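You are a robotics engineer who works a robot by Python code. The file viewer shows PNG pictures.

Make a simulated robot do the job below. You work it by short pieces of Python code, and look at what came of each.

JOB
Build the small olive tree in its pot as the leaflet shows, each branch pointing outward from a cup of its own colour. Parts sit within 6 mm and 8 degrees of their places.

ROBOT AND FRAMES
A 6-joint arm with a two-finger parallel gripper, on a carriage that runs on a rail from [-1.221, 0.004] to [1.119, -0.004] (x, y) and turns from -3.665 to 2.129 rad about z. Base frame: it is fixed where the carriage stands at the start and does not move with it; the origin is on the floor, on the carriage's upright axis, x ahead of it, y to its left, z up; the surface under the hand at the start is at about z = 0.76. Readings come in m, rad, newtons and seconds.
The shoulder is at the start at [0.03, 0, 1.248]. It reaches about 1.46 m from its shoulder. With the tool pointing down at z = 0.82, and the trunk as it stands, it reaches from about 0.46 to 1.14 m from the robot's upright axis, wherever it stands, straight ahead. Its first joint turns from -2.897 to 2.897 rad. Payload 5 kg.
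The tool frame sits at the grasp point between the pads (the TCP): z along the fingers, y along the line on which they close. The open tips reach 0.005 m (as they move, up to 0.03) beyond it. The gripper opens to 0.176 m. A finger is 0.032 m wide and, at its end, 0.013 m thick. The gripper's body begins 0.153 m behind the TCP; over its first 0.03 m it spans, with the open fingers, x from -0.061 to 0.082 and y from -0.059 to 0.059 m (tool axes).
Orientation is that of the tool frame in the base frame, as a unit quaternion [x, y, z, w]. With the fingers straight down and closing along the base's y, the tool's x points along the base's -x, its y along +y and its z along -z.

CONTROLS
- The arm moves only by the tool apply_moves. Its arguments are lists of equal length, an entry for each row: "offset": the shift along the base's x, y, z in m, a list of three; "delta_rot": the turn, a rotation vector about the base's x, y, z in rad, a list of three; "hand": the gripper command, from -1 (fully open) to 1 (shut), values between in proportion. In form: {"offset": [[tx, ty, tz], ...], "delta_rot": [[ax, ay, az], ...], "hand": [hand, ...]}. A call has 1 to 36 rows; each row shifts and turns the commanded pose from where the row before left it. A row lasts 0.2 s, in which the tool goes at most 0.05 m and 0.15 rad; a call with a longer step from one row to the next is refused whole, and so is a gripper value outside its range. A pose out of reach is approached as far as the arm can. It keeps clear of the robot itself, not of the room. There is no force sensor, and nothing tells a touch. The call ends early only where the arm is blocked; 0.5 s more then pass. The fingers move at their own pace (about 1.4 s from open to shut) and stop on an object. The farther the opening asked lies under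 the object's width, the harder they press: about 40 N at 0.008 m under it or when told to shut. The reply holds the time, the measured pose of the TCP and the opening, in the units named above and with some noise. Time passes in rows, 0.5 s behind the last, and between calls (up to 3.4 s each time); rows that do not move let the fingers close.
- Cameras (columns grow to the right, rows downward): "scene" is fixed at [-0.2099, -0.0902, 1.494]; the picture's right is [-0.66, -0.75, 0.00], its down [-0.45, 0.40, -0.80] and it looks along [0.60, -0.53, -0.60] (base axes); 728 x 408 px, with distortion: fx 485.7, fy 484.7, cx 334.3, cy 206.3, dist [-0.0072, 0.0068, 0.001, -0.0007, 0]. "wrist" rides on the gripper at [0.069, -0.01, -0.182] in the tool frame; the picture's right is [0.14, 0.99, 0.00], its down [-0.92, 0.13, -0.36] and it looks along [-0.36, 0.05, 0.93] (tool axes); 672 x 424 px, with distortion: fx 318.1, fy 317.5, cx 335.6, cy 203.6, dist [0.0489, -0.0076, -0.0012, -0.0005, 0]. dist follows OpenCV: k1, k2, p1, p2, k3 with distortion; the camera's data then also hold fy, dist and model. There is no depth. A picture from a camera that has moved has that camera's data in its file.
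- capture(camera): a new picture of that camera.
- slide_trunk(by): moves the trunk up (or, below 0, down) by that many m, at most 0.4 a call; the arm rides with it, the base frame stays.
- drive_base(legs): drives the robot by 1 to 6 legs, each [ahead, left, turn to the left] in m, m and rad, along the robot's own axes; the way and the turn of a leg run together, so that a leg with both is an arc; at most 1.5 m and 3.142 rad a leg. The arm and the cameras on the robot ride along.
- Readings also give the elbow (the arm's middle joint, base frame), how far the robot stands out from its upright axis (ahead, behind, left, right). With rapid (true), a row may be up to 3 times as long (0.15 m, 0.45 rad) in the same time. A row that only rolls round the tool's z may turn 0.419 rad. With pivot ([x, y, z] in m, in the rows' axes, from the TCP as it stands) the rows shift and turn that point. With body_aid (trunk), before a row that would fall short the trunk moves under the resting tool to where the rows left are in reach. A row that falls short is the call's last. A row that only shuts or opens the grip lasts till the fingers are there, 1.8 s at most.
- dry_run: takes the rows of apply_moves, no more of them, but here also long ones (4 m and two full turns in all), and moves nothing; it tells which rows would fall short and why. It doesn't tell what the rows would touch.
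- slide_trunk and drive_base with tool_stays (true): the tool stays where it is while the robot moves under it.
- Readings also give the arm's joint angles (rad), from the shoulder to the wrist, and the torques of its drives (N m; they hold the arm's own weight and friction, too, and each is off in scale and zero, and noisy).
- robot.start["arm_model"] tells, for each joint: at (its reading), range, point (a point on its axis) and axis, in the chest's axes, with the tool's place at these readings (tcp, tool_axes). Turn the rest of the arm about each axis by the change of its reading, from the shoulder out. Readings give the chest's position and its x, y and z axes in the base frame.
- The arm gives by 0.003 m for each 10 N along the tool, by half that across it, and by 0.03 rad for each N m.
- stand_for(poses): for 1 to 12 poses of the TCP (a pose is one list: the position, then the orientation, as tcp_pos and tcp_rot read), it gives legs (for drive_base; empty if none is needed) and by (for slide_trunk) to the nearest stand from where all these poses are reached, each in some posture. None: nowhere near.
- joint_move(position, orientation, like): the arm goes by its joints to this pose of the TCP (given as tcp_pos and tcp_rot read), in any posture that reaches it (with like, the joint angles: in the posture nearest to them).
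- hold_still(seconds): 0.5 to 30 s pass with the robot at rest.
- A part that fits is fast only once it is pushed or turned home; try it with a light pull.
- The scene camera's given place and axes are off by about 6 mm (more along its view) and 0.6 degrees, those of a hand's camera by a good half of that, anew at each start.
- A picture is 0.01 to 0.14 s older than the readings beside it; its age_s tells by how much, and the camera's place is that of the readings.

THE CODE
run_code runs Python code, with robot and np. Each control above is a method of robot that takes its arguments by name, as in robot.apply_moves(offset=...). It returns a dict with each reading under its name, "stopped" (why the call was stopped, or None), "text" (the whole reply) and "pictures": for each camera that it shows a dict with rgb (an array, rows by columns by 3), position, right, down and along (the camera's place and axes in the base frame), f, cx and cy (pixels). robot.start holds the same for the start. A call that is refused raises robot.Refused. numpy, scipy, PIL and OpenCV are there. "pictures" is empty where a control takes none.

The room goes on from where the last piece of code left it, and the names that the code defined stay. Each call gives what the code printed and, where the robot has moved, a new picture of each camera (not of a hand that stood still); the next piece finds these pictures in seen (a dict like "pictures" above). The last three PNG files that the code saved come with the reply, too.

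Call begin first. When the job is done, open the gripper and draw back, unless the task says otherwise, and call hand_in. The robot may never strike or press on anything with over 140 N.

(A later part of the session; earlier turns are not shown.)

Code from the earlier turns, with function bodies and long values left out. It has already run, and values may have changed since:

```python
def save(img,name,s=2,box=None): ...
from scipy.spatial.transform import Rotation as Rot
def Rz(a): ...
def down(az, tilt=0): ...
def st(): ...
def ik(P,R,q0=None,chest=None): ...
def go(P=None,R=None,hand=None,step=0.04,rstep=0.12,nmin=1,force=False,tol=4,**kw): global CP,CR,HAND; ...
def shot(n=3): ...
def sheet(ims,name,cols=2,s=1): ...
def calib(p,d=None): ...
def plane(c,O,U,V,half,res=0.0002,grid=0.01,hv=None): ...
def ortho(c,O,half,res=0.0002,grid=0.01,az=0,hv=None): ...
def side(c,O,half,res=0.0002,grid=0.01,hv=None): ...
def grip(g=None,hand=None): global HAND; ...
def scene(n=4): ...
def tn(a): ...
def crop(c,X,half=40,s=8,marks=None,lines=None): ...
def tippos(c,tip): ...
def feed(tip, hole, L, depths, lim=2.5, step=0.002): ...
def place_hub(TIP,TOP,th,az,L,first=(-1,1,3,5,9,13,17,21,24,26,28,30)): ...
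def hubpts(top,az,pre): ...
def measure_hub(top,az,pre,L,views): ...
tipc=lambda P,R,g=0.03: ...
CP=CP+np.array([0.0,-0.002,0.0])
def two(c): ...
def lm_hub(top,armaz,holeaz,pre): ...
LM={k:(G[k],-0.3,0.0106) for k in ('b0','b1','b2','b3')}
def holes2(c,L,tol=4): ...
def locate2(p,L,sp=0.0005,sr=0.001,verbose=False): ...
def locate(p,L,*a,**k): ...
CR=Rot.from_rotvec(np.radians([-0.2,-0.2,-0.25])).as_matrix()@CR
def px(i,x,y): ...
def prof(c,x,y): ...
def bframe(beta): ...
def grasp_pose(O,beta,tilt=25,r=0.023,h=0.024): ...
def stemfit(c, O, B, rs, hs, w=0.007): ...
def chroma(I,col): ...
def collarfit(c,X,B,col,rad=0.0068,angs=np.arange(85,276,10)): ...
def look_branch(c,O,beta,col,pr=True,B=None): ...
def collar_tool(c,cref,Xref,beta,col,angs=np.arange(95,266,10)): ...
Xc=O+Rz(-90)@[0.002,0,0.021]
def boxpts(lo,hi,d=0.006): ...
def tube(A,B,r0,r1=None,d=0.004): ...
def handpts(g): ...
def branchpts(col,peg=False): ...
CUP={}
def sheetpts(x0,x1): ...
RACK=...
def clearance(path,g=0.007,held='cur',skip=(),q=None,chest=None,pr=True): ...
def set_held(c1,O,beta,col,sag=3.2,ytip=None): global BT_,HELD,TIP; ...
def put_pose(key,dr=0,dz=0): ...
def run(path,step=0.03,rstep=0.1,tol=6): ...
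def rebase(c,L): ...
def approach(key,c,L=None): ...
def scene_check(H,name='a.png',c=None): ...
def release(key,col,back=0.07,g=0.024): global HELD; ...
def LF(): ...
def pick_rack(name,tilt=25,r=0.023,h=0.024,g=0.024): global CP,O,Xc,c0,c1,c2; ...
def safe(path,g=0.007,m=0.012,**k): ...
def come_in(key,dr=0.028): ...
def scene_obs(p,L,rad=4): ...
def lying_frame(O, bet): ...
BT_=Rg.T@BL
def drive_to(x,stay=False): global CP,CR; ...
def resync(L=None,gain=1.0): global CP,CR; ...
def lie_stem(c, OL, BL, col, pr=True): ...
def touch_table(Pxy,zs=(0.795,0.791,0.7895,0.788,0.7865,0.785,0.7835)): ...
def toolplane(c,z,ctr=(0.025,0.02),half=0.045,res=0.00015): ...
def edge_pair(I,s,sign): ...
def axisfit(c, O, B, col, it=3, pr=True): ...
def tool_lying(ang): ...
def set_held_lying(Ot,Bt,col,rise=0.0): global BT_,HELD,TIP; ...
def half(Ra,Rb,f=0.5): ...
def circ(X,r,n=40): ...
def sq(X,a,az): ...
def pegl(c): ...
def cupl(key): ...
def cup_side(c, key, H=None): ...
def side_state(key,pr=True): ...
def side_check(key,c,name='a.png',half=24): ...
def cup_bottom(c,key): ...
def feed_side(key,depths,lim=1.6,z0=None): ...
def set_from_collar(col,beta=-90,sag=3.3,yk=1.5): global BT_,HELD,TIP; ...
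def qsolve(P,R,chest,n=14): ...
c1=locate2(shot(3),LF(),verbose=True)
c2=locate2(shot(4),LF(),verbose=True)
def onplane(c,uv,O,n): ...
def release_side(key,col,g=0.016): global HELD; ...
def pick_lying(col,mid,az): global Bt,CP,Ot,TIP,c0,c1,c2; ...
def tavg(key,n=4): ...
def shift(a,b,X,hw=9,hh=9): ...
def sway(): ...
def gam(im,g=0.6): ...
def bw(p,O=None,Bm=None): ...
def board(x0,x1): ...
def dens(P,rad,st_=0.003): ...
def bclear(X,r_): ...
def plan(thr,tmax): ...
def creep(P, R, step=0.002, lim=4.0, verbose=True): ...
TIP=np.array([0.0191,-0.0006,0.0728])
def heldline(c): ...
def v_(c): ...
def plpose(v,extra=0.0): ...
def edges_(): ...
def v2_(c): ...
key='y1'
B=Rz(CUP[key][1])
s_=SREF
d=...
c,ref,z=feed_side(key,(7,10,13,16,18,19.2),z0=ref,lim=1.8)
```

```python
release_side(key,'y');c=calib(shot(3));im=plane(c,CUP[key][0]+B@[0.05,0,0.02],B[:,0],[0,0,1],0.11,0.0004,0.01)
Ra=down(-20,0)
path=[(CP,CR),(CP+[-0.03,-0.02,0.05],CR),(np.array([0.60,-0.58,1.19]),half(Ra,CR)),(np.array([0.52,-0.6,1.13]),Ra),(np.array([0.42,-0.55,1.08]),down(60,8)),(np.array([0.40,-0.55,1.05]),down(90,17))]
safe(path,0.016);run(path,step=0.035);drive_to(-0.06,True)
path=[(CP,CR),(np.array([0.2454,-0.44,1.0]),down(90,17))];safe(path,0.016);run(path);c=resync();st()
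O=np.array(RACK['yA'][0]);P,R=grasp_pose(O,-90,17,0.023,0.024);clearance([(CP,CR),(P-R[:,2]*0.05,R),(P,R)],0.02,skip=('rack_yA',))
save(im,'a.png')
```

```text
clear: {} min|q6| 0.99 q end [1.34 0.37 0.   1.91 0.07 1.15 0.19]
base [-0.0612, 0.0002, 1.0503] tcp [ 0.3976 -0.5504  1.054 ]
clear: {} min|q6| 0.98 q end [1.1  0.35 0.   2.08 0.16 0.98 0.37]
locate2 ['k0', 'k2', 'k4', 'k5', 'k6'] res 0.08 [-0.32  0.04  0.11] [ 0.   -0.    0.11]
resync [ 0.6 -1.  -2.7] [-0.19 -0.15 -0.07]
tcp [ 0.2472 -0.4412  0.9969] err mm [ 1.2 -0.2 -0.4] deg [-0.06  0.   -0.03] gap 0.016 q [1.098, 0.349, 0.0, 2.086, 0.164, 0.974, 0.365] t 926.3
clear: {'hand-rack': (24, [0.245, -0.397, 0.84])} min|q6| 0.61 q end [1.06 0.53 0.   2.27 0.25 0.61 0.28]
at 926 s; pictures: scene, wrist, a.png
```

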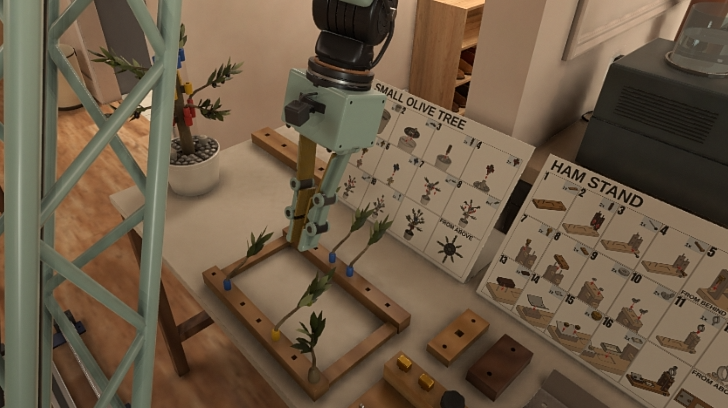

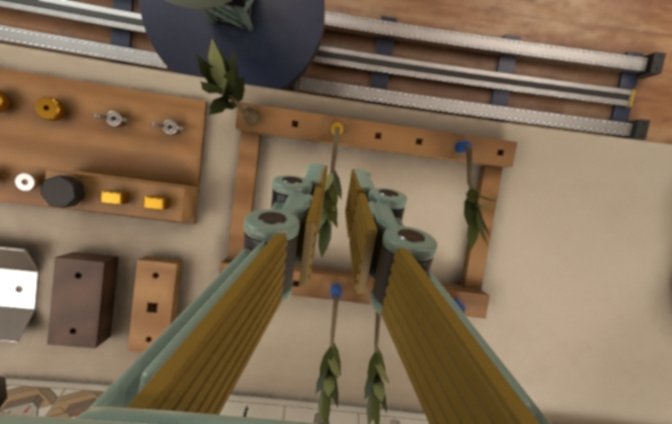

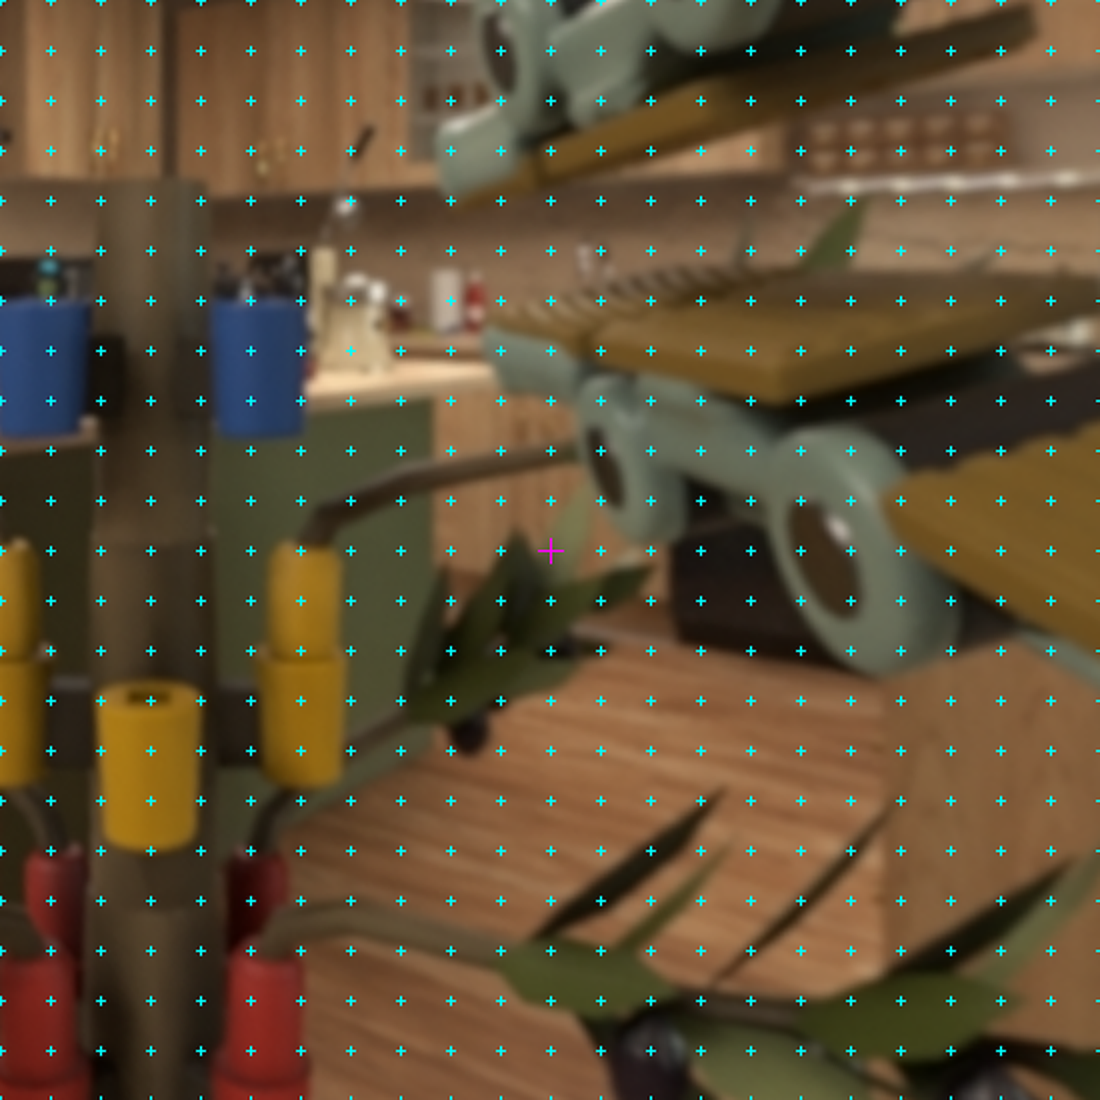

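```python
grip(0.02);pick_rack('yA',tilt=17,r=0.023,h=0.024,g=0.02);T_hole=TIP.copy();set_from_collar('y');st()
```

```text
clear: {'hand-rack': (24, [0.245, -0.397, 0.84])} min|q6| 0.61 q end [1.06 0.53 0.   2.27 0.25 0.61 0.28]
locate2 ['k0', 'k2', 'k4', 'k5', 'k6'] res 0.13 [ 0.11  0.06 -1.1 ] [-0.   -0.    0.17]
stem [-0.32 -0.38 -0.37 -0.31 -0.4 ] yaw -0.1 collar [ 2.41 -0.28 21.  ] rad 7.80 e 0.17 in tool: stem y -1.24 collar [18.23 -1.13 87.11]
locate2 ['k0', 'k2', 'k4', 'k5', 'k6'] res 0.15 [-0.5  -0.25 -0.79] [-0.01 -0.01  0.14]
stem [-0.41 -0.4  -0.41 -0.47 -0.49] yaw -0.2 collar [ 1.52  0.11 21.  ] rad 6.97 e 0.48 in tool: stem y 0.01 collar [20.18  0.6  37.27]
gap 0.0064
closed (array([ 0.0198, -0.0006,  0.0369]), np.float64(0.007283289213484199), np.float64(0.00019045734783357823)) [-0.0003 -0.0007 -0.0003]
[ 0.1 -0.6 -0.1] 0.0064 (array([ 0.02  , -0.0008,  0.037 ]), np.float64(0.00717004959648095), np.float64(0.0002928965090026595))
[ 0.  -0.6 -0.4] 0.0064 (array([ 0.02  , -0.0006,  0.037 ]), np.float64(0.0068968446196671866), np.float64(0.00041961518410995837))
[ 0.1 -0.2  0. ] 0.0064 (array([ 0.0204, -0.0005,  0.0371]), np.float64(0.00649597350451636), np.float64(0.000324377459025817))
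locate2 ['k0', 'k2', 'k4', 'k5', 'k6'] res 0.12 [-0.35 -0.26 -1.33] [-0.01 -0.    0.13]
hole (array([ 0.2452, -0.3657,  0.7888]), np.float64(-0.5612581634825312), np.float64(0.007099103824013183), np.float64(8.238584283622103e-05)) (array([ 0.0204, -0.0004,  0.0371]), np.float64(0.006470639366310584), np.float64(6.565635726548207e-05))
collar top off hole [ 1.4614  0.2761 21.    ]
tip by hole [10.586   0.278  74.9281]
tip [10.4655 -0.5119 74.8086] was [10.586  -0.0988 74.9281]
tcp [ 0.2467 -0.4202  0.8704] err mm [ 1.3 -1.4  0.8] deg [0.33 0.08 0.06] gap 0.0064 q [1.08, 0.504, 0.0, 2.211, 0.215, 0.709, 0.309] t 938.5
at 939 s; pictures: scene, wrist, a.png
```

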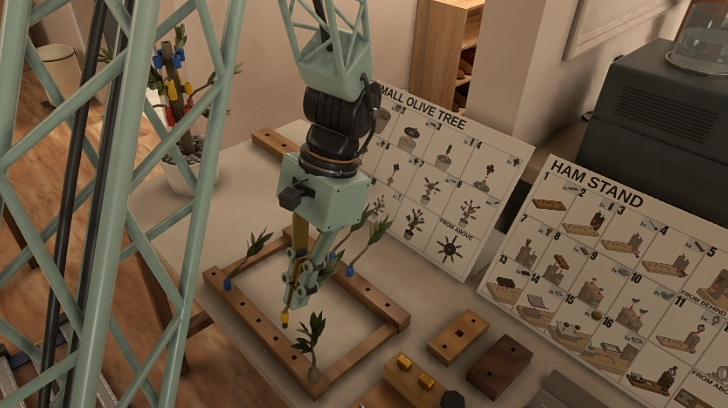

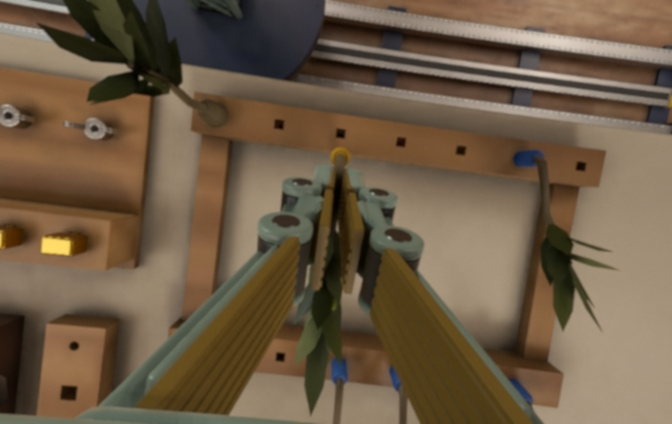

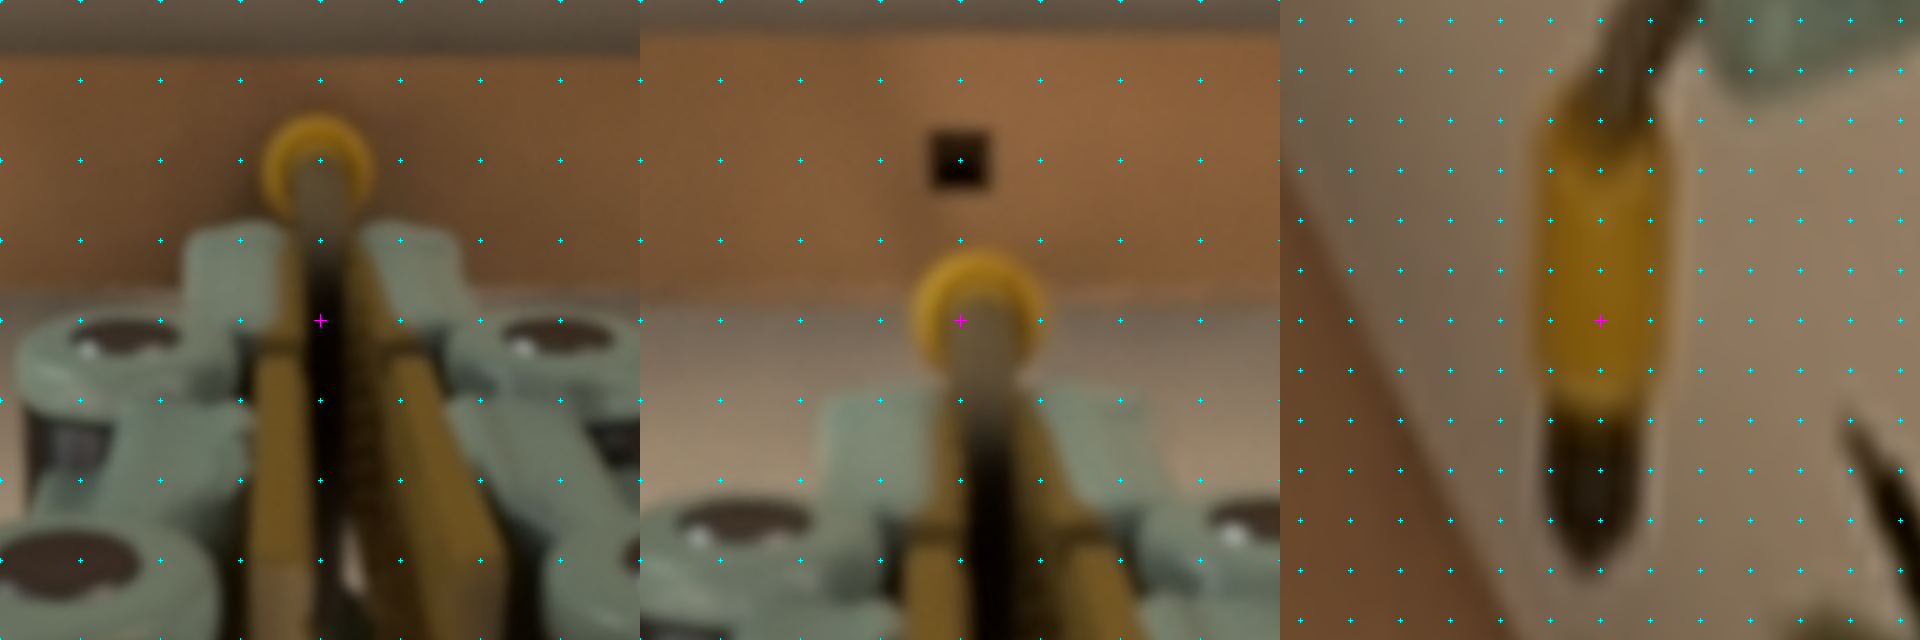

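```python
TIP=np.array([0.0107,-0.0003,0.0749]);HELD=TIP+(branchpts('y',True)+[0,0,.018])@BT_.T
key='y2';B=Rz(CUP[key][1])
path=[(CP,CR),(np.array([0.247,-0.43,1.03]),CR),(np.array([0.25,-0.56,1.12]),CR)];safe(path,0.006);run(path)
drive_to(0.33);print(CP)
Pf,Rf=put_pose(key,0.05,0.004)
path=[(CP,CR),(np.array([0.68,-0.62,1.2]),Rf),(Pf+[0,0,0.03],Rf),(Pf,Rf)];b=clearance(path,0.006)
clearance([(Pf,Rf),put_pose(key,0,0.004),put_pose(key,0,-0.0195)],0.02,q=ik(Pf,Rf)[0]);print(list(LM))
```

```text
clear: {'held-rack': (27, [0.246, -0.42, 0.884])} min|q6| 0.73 q end [1.17 0.38 0.   1.71 0.12 1.32 0.36]
base [0.3285, -0.0013, 1.0504] tcp [ 0.638  -0.5622  1.1202]
[ 0.638  -0.5622  1.1202]
clear: {'held-br_r2': (16, [0.643, -0.569, 1.129]), 'held-tree': (38, [0.731, -0.597, 1.11])} min|q6| 1.17 q end [1.12 0.41 0.   1.68 0.24 1.17 1.04]
clear: {'held-tree': (2, [0.763, -0.559, 1.086]), 'hand-tree': (6, [0.763, -0.559, 1.11]), 'held-br_y3': (27, [0.763, -0.559, 1.11]), 'held-br_y1': (27, [0.763, -0.559, 1.11]), 'hand-br_y3': (29, [0.763, -0.559, 1.086]), 'hand-br_y1': (29, [0.763, -0.559, 1.086]), 'held-br_r3': (29, [0.763, -0.559, 1.086]), 'held-br_r2': (29, [0.763, -0.559, 1.086])} min|q6| 1.09 q end [1.05 0.4  0.   1.75 0.26 1.09 1.08]
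['b0', 'b1', 'b2', 'b3', 'r0', 'r1', 'r2', 'r3', 'y2', 'topu', 'u0', 'u1', 'u2', 'u3', 'k0', 'k2', 'k3', 'k4', 'k5', 'k6', 'k7']
at 944 s; pictures: scene, wrist
```

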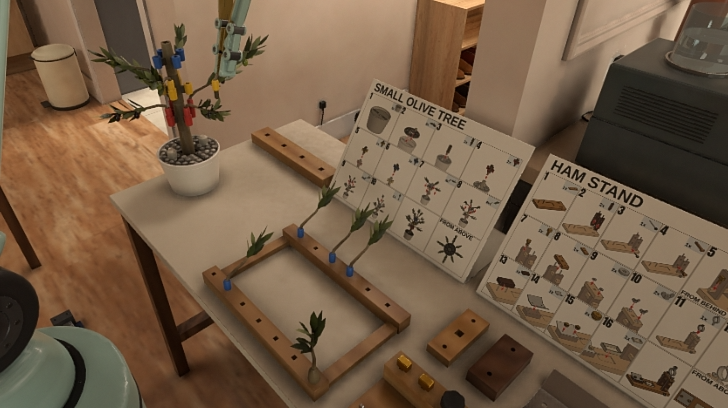

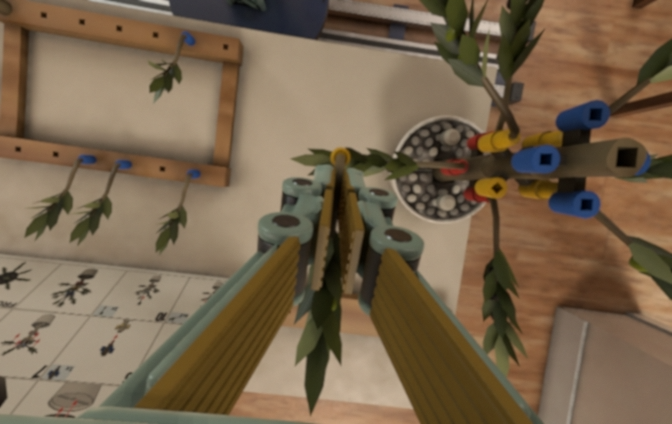

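```python
go(CP+[0,-0.004,0.05],step=0.012,tol=6);s2=scene(8)
path=[(CP,CR),(np.array([0.68,-0.62,1.2]),Rf),(Pf+[0,0,0.03],Rf),(Pf,Rf)];safe(path,0.006)
print(shift(s_,s2,np.array([0.66,-0.528,1.02]),9,7))
sheet([crop(x,[0.72,-0.52,1.0],40,8) for x in (s_,s2)],'b.png',2,1)
for k in ('r0','r1','r2','r3'): LM.pop(k,None)
run(path,step=0.025);c,H,LL=come_in(key);SREF=scene(8);scene_check(H,c=c)
```

```text
clear: {'held-tree': (38, [0.731, -0.597, 1.11])} min|q6| 1.16 q end [1.12 0.41 0.   1.68 0.24 1.16 1.04]
[0.31 0.25]
locate2 ['b1', 'b3', 'y2', 'topu', 'u0', 'u2', 'u3', 'k0', 'k2', 'k3', 'k4'] res 0.17 [-0.14 -0.18  0.33] [-0.08 -0.06  0.04]
[ 0.3 -1.2 -0. ] [-0.05 -0.18  0.17] (array([0.0211, 0.0001, 0.0374]), np.float64(0.005789105984828831), np.float64(0.0003232114846239589))
hole off nominal [-0.01  0.04  0.1 ] ['b1', 'b3', 'topu', 'u0', 'u2', 'u3', 'k0', 'k2', 'k3', 'k4']
 servo d [-0.12 -1.13  0.49] a [-0.05 -0.21  0.12]
 servo d [ 0.6  -0.6  -0.62] a [ 0.04 -0.26  0.11]
 servo d [-0.18  0.14  0.74] a [ 0.1  -0.21  0.12]
['b1', 'u0', 'u2', 'u3', 'k0', 'k2', 'k3', 'k4']
at 954 s; pictures: scene, wrist, b.png, a.png
```

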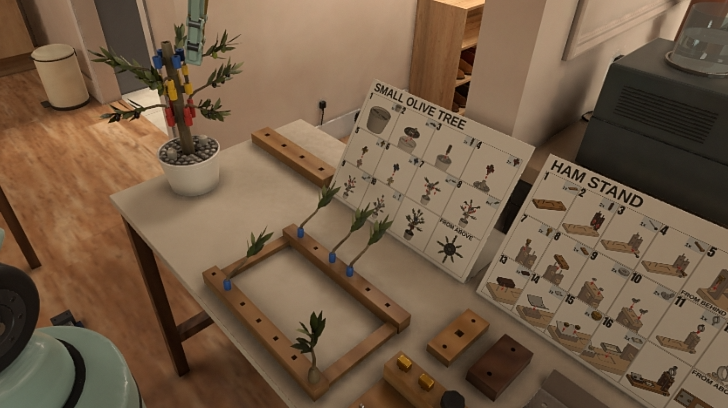

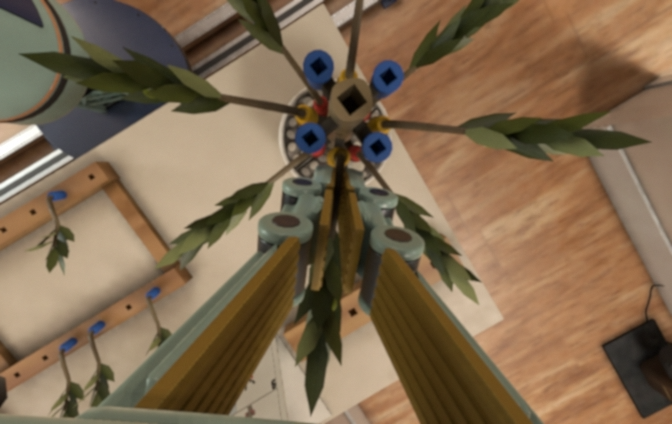

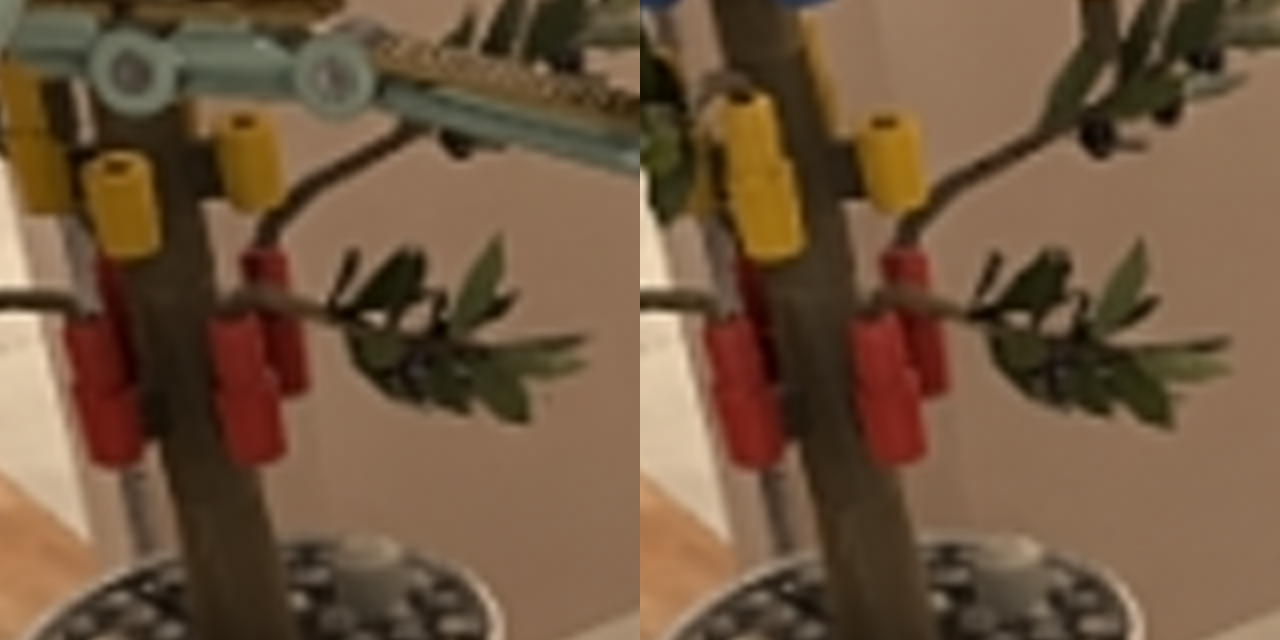

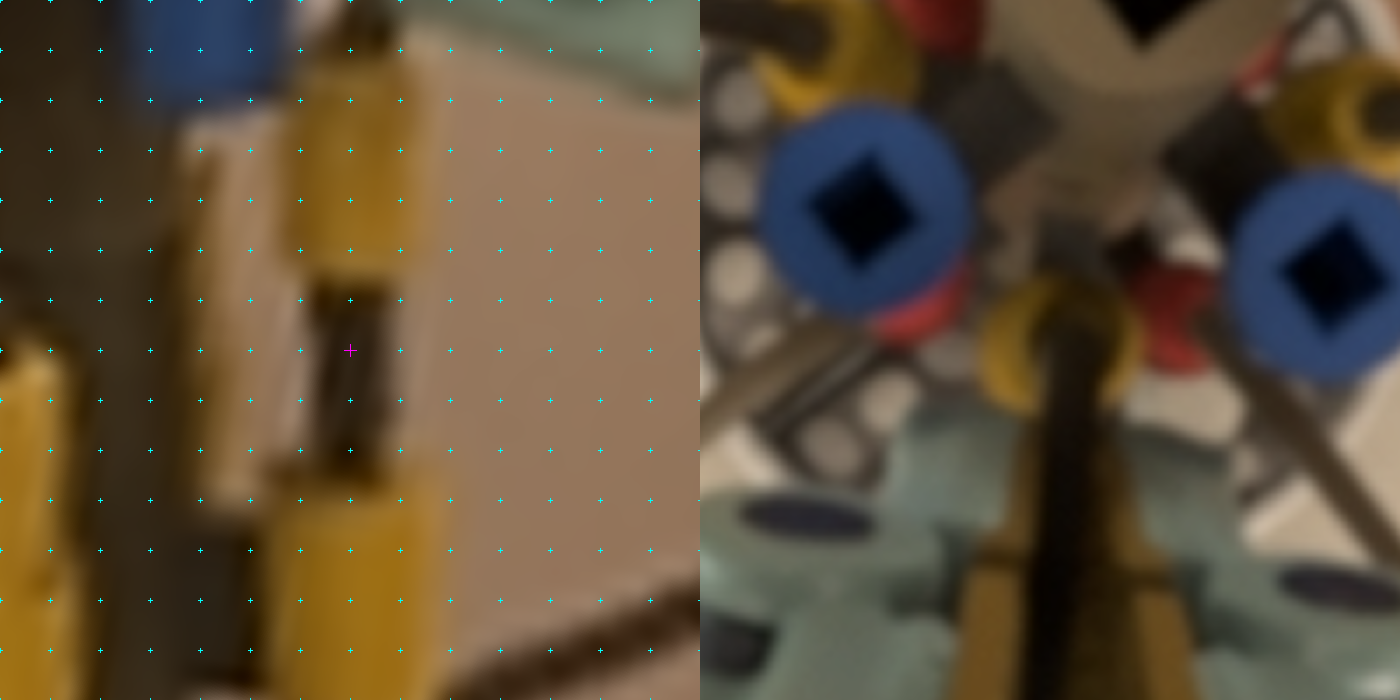

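```python
c=feed(TIP,H,LL,(-1,1,3,5),lim=1.9);sway();scene_check(H,c=c)
```

```text
ask -1.0 tip [ 0.2 -0.2  2.3] lag 1.3 a [ 0.05 -0.26  0.11] tq [ -0.27 -46.28 -25.46   1.07  -0.09  -0.25] 0.0064
ask 1.0 tip [ 0.  -0.1  0. ] lag 1.0 a [ 0.04 -0.28  0.12] tq [ -2.14 -48.22 -26.     0.83   0.22  -0.3 ] 0.0064
ask 3.0 tip [-0.1 -0.  -2.5] lag 0.5 a [ 0.04 -0.31  0.11] tq [ -1.21 -46.78 -27.23   0.95   0.05  -0.18] 0.0064
ask 5.0 tip [-0.  -0.  -4.8] lag 0.2 a [ 0.05 -0.29  0.11] tq [ -2.23 -48.36 -26.76   1.    -0.09  -0.12] 0.0064
sway {'top': [0.01, 0.01], 'y2': [0.01, -0.0], 'pot': [0.01, 0.01]}
at 957 s; pictures: scene, wrist, a.png
```

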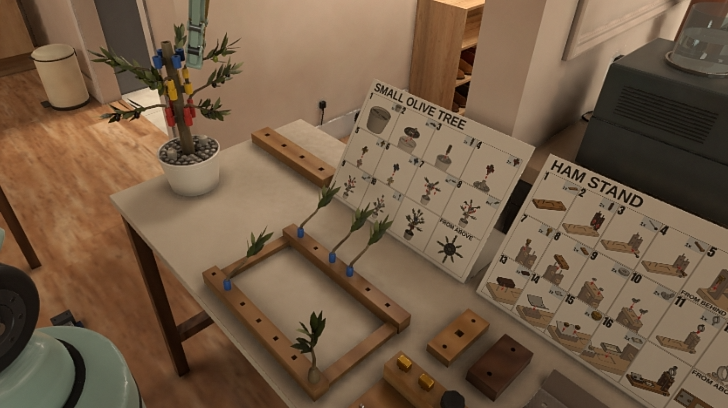

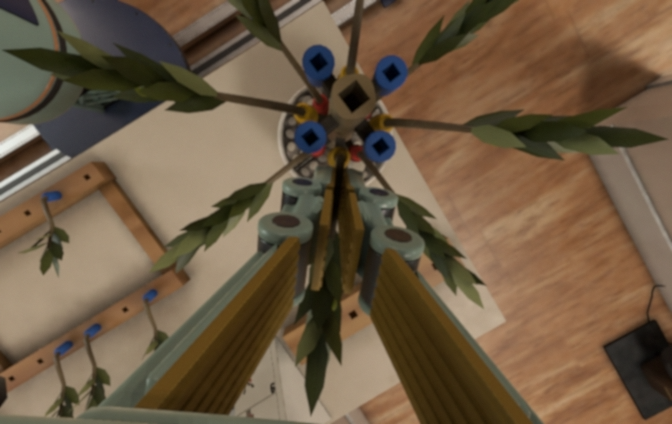

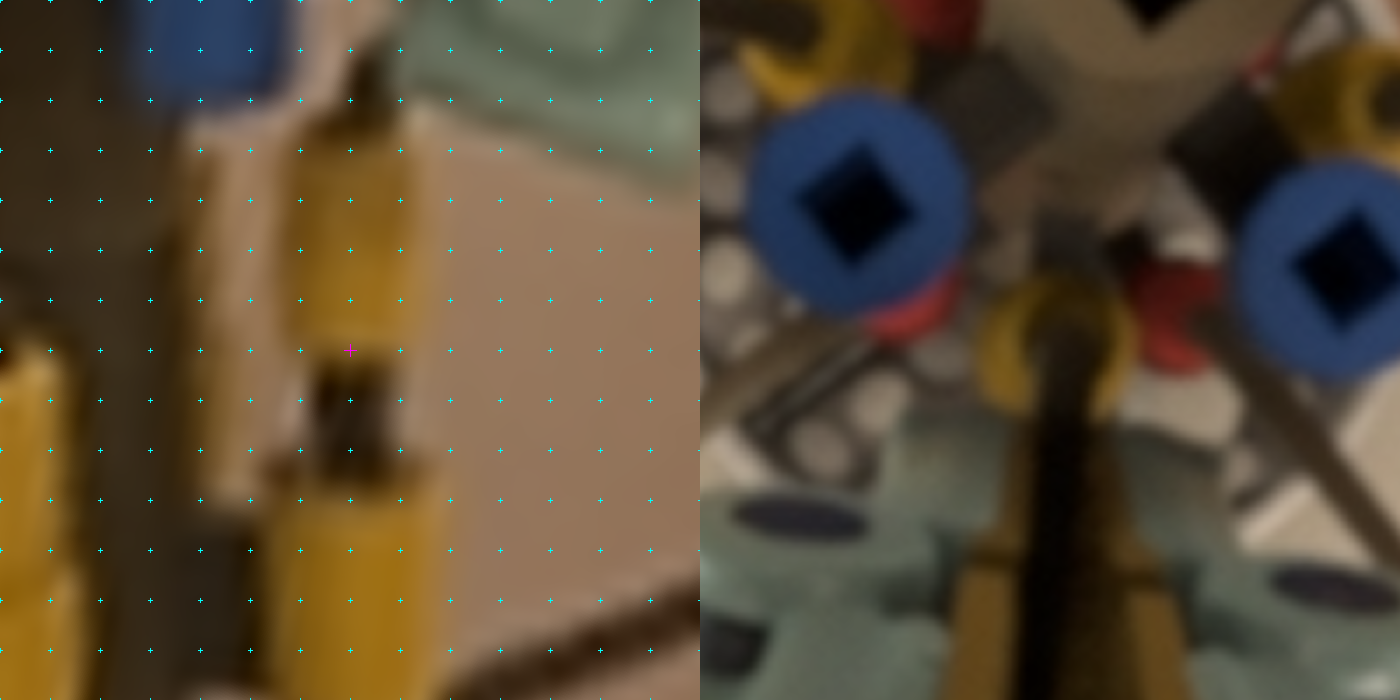

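```python
c=feed(TIP,H,LL,(8,11,14,16,17.5,19),lim=1.9);sway();dep=(H[2]-tippos(c,TIP)[2])*1000
s1=scene(6)
if dep>17: release(key,'y',back=0.09,g=0.018);LM.pop(key)
sheet([side(x,H+[0,0,0.012],0.035,0.0001,0.005) for x in (s1,scene(6))],'a.png',2,1);print(dep)
```

```text
ask 8.0 tip [ 0.1  0.1 -7.5] lag 0.5 a [ 0.06 -0.25  0.1 ] tq [ -2.22 -48.06 -26.67   0.89  -0.11  -0.14] 0.0064
ask 11.0 tip [  0.    0.2 -10.3] lag 0.7 a [ 0.03 -0.27  0.09] tq [ -2.63 -47.87 -25.71   0.73  -0.2   -0.16] 0.0064
ask 14.0 tip [  0.1   0.3 -13.5] lag 0.5 a [ 0.06 -0.27  0.09] tq [ -0.68 -48.14 -26.58   0.9   -0.18  -0.19] 0.0064
ask 16.0 tip [  0.1   0.3 -15.2] lag 0.8 a [ 0.06 -0.26  0.09] tq [ -2.6  -47.9  -26.17   0.78   0.06  -0.11] 0.0064
ask 17.5 tip [  0.1   0.3 -17.6] lag -0.1 a [ 0.08 -0.28  0.1 ] tq [ -2.32 -48.76 -27.49   0.94   0.25  -0.21] 0.0064
ask 19.0 tip [  0.1   0.3 -18.3] lag 0.7 a [ 0.07 -0.28  0.1 ] tq [ -1.25 -47.86 -27.6    0.62   0.07  -0.16] 0.0064
sway {'top': [-0.03, 0.02], 'y2': [-0.02, -0.03], 'pot': [0.01, 0.01]}
18.311701576922967
at 964 s; pictures: scene, wrist, a.png
```

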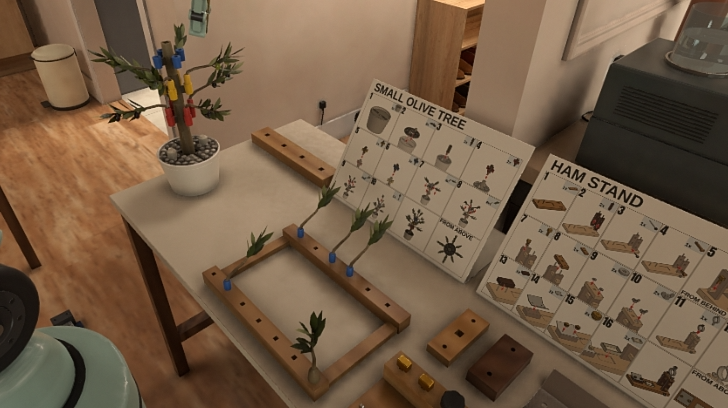

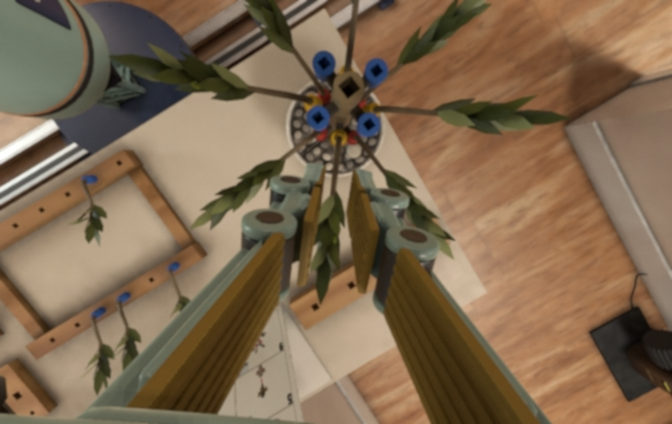

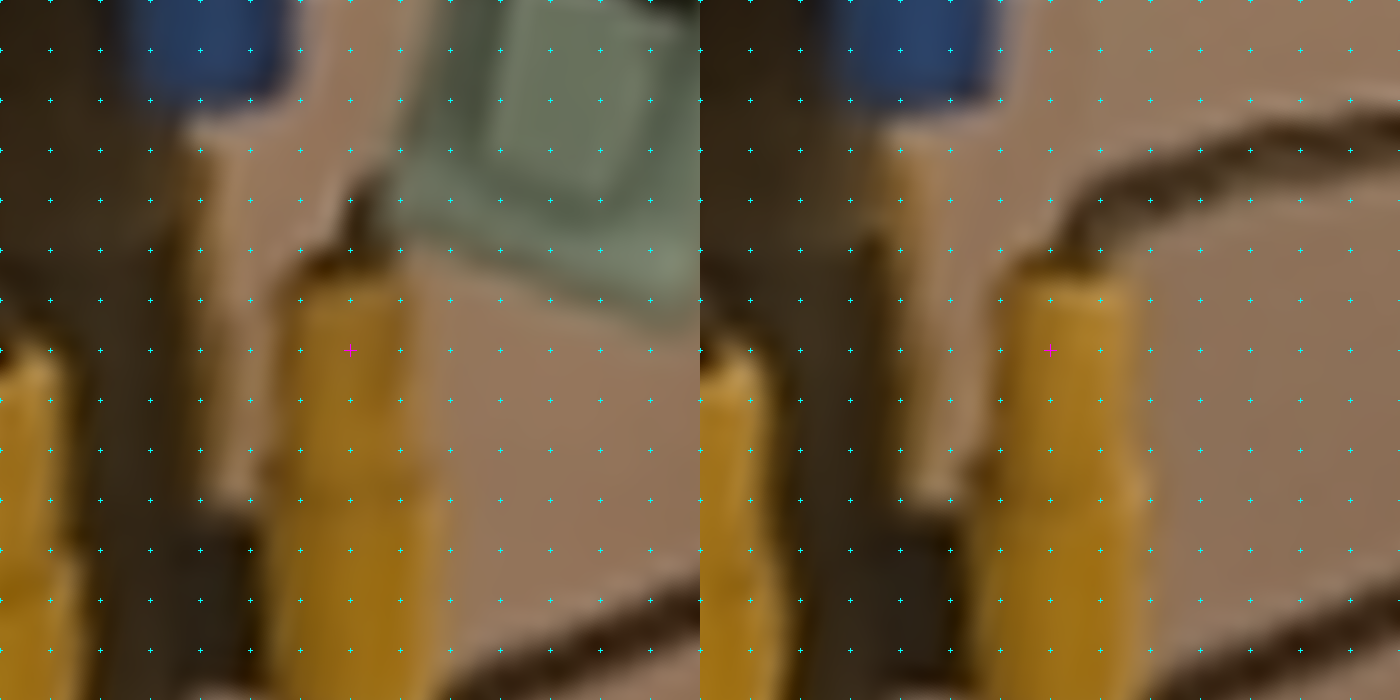

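```python
def take_blue(name):
    global TIP,HELD
    O_=np.array(RACK[name][0]);grip(0.02)
    pick_rack(name,tilt=5,r=0.022,h=0.025,g=0.02);set_held(c1,O,-90,'u',sag=2.6)
    print('TIP',TIP*1000)
    s2=scene(6);sheet([ortho(c1,O+[0,-0.02,0.021],0.03,0.000125),side(s2,tippos(c2,TIP)+[0,0,0.02],0.03,0.000125,0.005)],'a.png',2,1)
    path=[(CP,CR),(np.array([CP[0],CP[1],1.02]),CR)];safe(path,0.006,m=0.008);run(path)
path=[(CP,CR),(CP+[-0.01,-0.01,0.08],CR),(np.array([0.55,-0.6,1.2]),down(80,8)),(np.array([0.4273,-0.6,1.0]),down(90,5))];safe(path,0.018);run(path,step=0.035);c=resync();st()
take_blue('uA')
```

```text
clear: {'hand-br_y2': (38, [0.747, -0.577, 1.188])} min|q6| 0.85 q end [1.46 0.37 0.   2.02 0.01 0.85 0.1 ]
locate2 ['b1', 'b2', 'b3', 'k2', 'k3'] res 0.11 [ 0.08 -0.08 -1.1 ] [ 0.   -0.04 -0.07]
resync [ 0.9  0.2 -1.9] [ 0.13 -0.66 -0.04]
tcp [ 0.4277 -0.5989  0.9993] err mm [-0.5  0.9  1.2] deg [0.06 0.01 0.09] gap 0.0181 q [1.468, 0.367, 0.0, 2.014, 0.028, 0.85, 0.082] t 968.5
clear: {'hand-rack': (25, [0.427, -0.591, 0.842])} min|q6| 0.53 q end [1.46 0.56 0.   2.15 0.02 0.53 0.09]
locate2 ['b1', 'b2', 'k2', 'k3'] res 0.14 [ 0.03  0.31 -0.93] [ 0.02 -0.   -0.1 ]
stem [-0.38 -0.5  -0.51 -0.58 -0.52] yaw -0.4 collar [-0.95 -0.74 21.  ] rad 6.60 e 0.14 in tool: stem y -0.13 collar [22.59 -0.29 84.63]
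locate2 ['b1', 'k2', 'k3'] res 0.15 [ 0.34  0.56 -1.23] [ 0.02  0.04 -0.09]
stem [-0.42 -0.51 -0.53 -0.69 -0.62] yaw -0.6 collar [-1.49 -0.57 21.  ] rad 6.87 e 0.07 in tool: stem y 0.10 collar [23.29  0.16 34.22]
locate2 ['k2', 'k3'] res 0.05 [ 0.54  0.89 -0.5 ] [ 0.01 -0.02  0.02]
stem [-0.22 -0.28 -0.31 -0.39 -0.32] yaw -0.3 collar [-1.82 -0.4  21.  ] rad 6.88 e 0.09 in tool: stem y 0.09 collar [23.16  0.12 34.97]
locate2 ['b1', 'k2', 'k3'] res 0.17 [ 0.34  0.51 -1.16] [ 0.03  0.06 -0.09]
stem [-0.51 -0.53 -0.66 -0.7  -0.67] yaw -0.5 collar [-1.48 -0.62 21.  ] rad 6.89 e 0.09 in tool: stem y 0.03 collar [23.23  0.09 34.32]
gap 0.006
closed (array([ 0.0235, -0.0006,  0.0343]), np.float64(0.006504890197551054), np.float64(3.548370907073012e-05)) [-0.001  -0.0001  0.0003]
[-0.3  0.   0.8] 0.006 (array([ 0.0237, -0.0006,  0.0343]), np.float64(0.006393423511689289), np.float64(8.269514707312819e-05))
[-0.6 -0.4 -0.3] 0.006 (array([ 0.0239, -0.0007,  0.0343]), np.float64(0.006095073360866974), np.float64(0.00010138438795130397))
[-0.7 -0.   0.4] 0.006 (array([ 0.0241, -0.0006,  0.0344]), np.float64(0.005794921943919943), np.float64(0.0001536288689076052))
locate2 ['k2', 'k3'] res 0.07 [ 0.43 -0.04 -1.04] [-0.01 -0.05  0.05]
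hole (array([ 0.4276, -0.5663,  0.7888]), np.float64(1.9297756647121955), np.float64(0.0068575266168745125), np.float64(5.191300053289948e-05)) (array([ 0.0237, -0.0006,  0.0343]), np.float64(0.00570987145119018), np.float64(0.0001173193565094346))
collar top off hole [-1.5563 -0.8992 21.    ]
tip by hole [18.7458  1.28   73.0256]
tip by hole [18.7458  1.28   73.0256]
TIP [18.7458  0.302  73.0256]
clear: {'held-rack': (27, [0.428, -0.613, 0.887])} min|q6| 0.64 q end [1.46 0.36 0.   1.97 0.01 0.9  0.1 ]
at 983 s; pictures: scene, wrist, a.png
```

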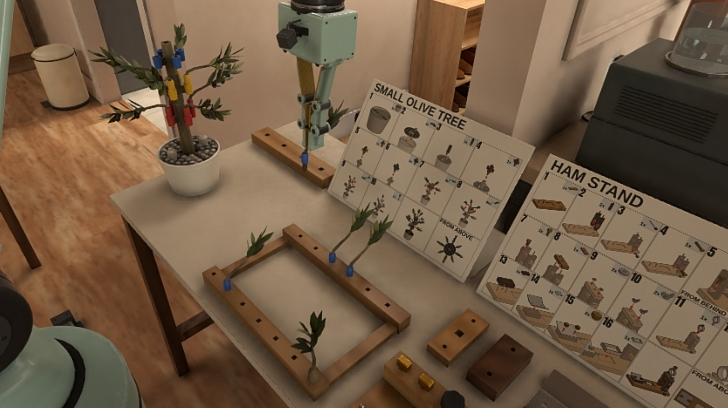

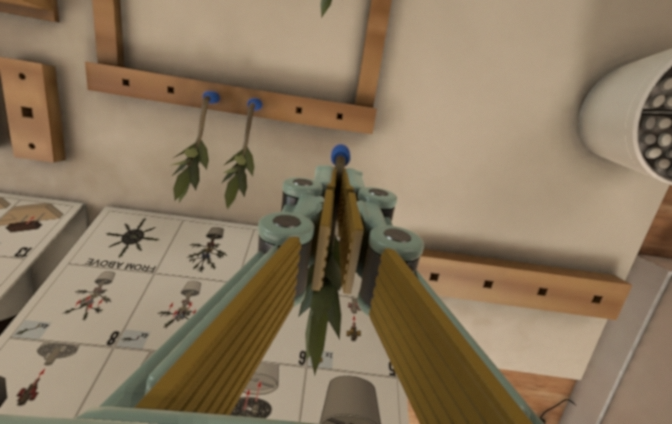

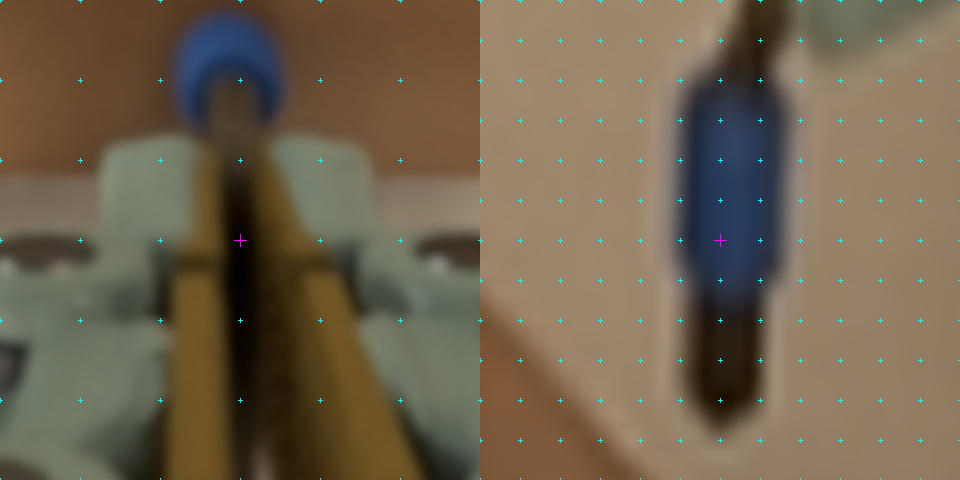

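```python
TIP=np.array([0.0189,0.0,0.0730]);HELD=TIP+(branchpts('u',True)+[0,0,.018])@BT_.T
def come_in2(key,dr=0.026):
    go(*put_pose(key,dr,0.006),step=0.015,tol=6)
    c=locate2(shot(3),LM,verbose=True);print(((c['T'][0]-CP)*1000).round(1),np.degrees(Rot.from_matrix(c['T'][1]@CR.T).as_rotvec()).round(2),collar_tool(c,c1,Xc,-90,'u')[0]*1000)
    return approach(key,c)
key='u3';B=Rz(CUP[key][1]);Pf,Rf=put_pose(key,0.026,0.006)
path=[(CP,CR),(np.array([0.48,-0.6,1.27]),Rf),(np.array([Pf[0],Pf[1],1.27]),Rf),(Pf+[0,0,0.03],Rf)];safe(path,0.006)
clearance([path[-1],(Pf,Rf),put_pose(key,0,0.004),put_pose(key,0,-0.0195)],0.018,q=ik(Pf,Rf)[0])
run(path,step=0.035);c,H,LL=come_in2(key);SREF=scene(8);scene_check(H,c=c)
```

```text
clear: {'held-tree': (39, [0.807, -0.59, 1.214])} min|q6| 0.92 q end [0.93 0.39 0.   1.47 0.01 1.32 0.55]
clear: {'held-tree': (2, [0.804, -0.565, 1.159]), 'hand-tree': (23, [0.804, -0.565, 1.159]), 'held-br_y3': (29, [0.804, -0.565, 1.159]), 'held-br_y2': (29, [0.804, -0.565, 1.159])} min|q6| 1.20 q end [0.91 0.38 0.   1.61 0.02 1.2  0.56]
locate2 ['b1', 'topu', 'u0', 'u1', 'u2', 'u3', 'k3', 'k7'] res 0.19 [-0.4   1.19 -0.8 ] [-0.12 -0.12 -0.01]
[-1.   0.9  0.8] [-0.29  0.53 -0.13] [24.0961 -0.6395 34.3534]
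hole off nominal [ 0.2  -0.12  0.4 ] ['b1', 'topu', 'u0', 'u1', 'u2', 'k3', 'k7']
 servo d [-0.16 -0.2  -0.14] a [-0.39  0.55 -0.06]
['b1', 'topu', 'u0', 'u1', 'u2', 'k3', 'k7']
at 991 s; pictures: scene, wrist, a.png
```

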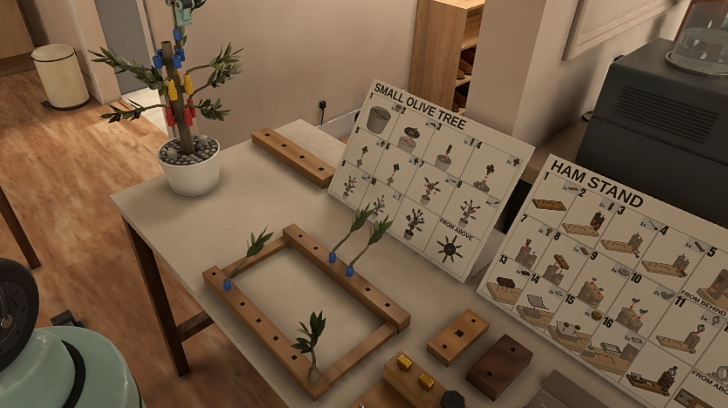

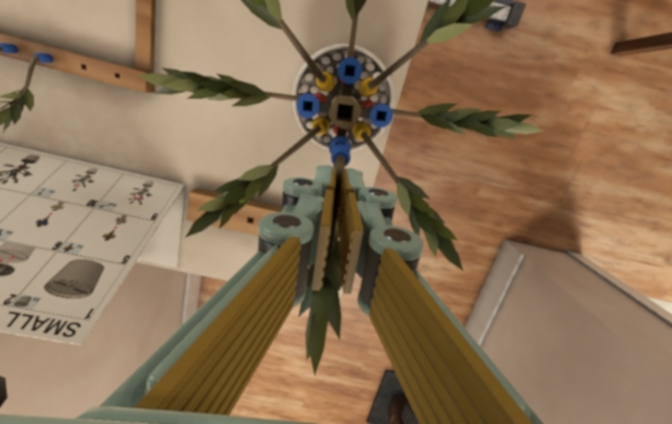

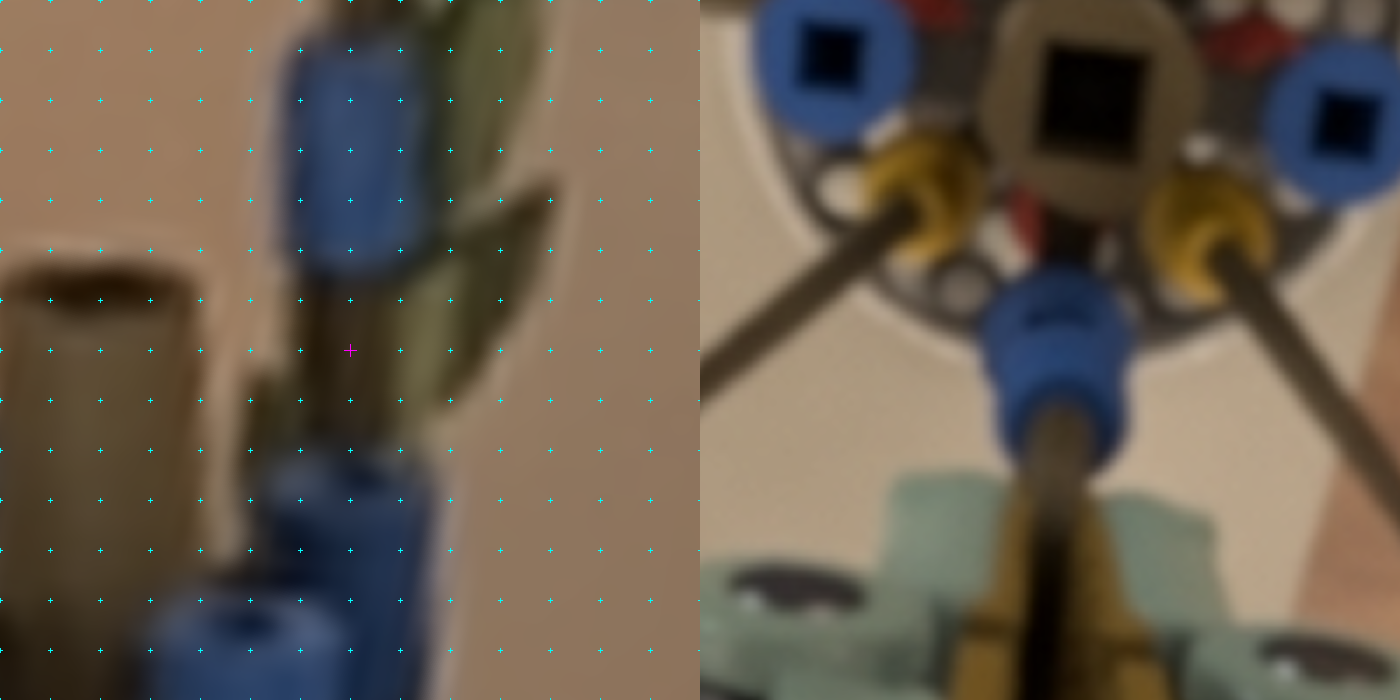

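```python
def sway(ref=None):
    s2=scene(6);print('sway',{nm:shift(SREF,s2,np.array(X),6,6).tolist() for nm,X in (('u1',CUP['u1'][0]-[0,0,.018]),('u2',CUP['u2'][0]-[0,0,.018]),('y2',CUP['y2'][0]-[0,0,.01]),('pot',[0.75,-0.55,0.87]))})
c=feed(TIP,H,LL,(-1,1,3,5),lim=1.9);sway();scene_check(H,c=c)
```

```text
ask -1.0 tip [0.2 0.1 0.2] lag -0.8 a [-0.24  0.56 -0.06] tq [ -2.25 -47.04 -29.82   0.23  -0.54  -0.12] 0.006
ask 1.0 tip [-0.2  0.  -0.8] lag 0.2 a [-0.26  0.52 -0.05] tq [ -4.38 -48.37 -29.77   0.2   -0.19  -0.31] 0.006
ask 3.0 tip [-0.1  0.2 -3.3] lag -0.3 a [-0.3   0.52 -0.08] tq [ -1.7  -49.12 -28.66   0.17  -0.27  -0.18] 0.006
ask 5.0 tip [-0.6  0.7 -5.3] lag -0.3 a [-0.29  0.53 -0.1 ] tq [ -2.35 -48.07 -27.83   0.4   -0.47  -0.16] 0.006
sway {'u1': [0.01, 0.06], 'u2': [0.02, 0.0], 'y2': [-0.01, 0.02], 'pot': [0.01, 0.0]}
at 993 s; pictures: scene, wrist, a.png
```

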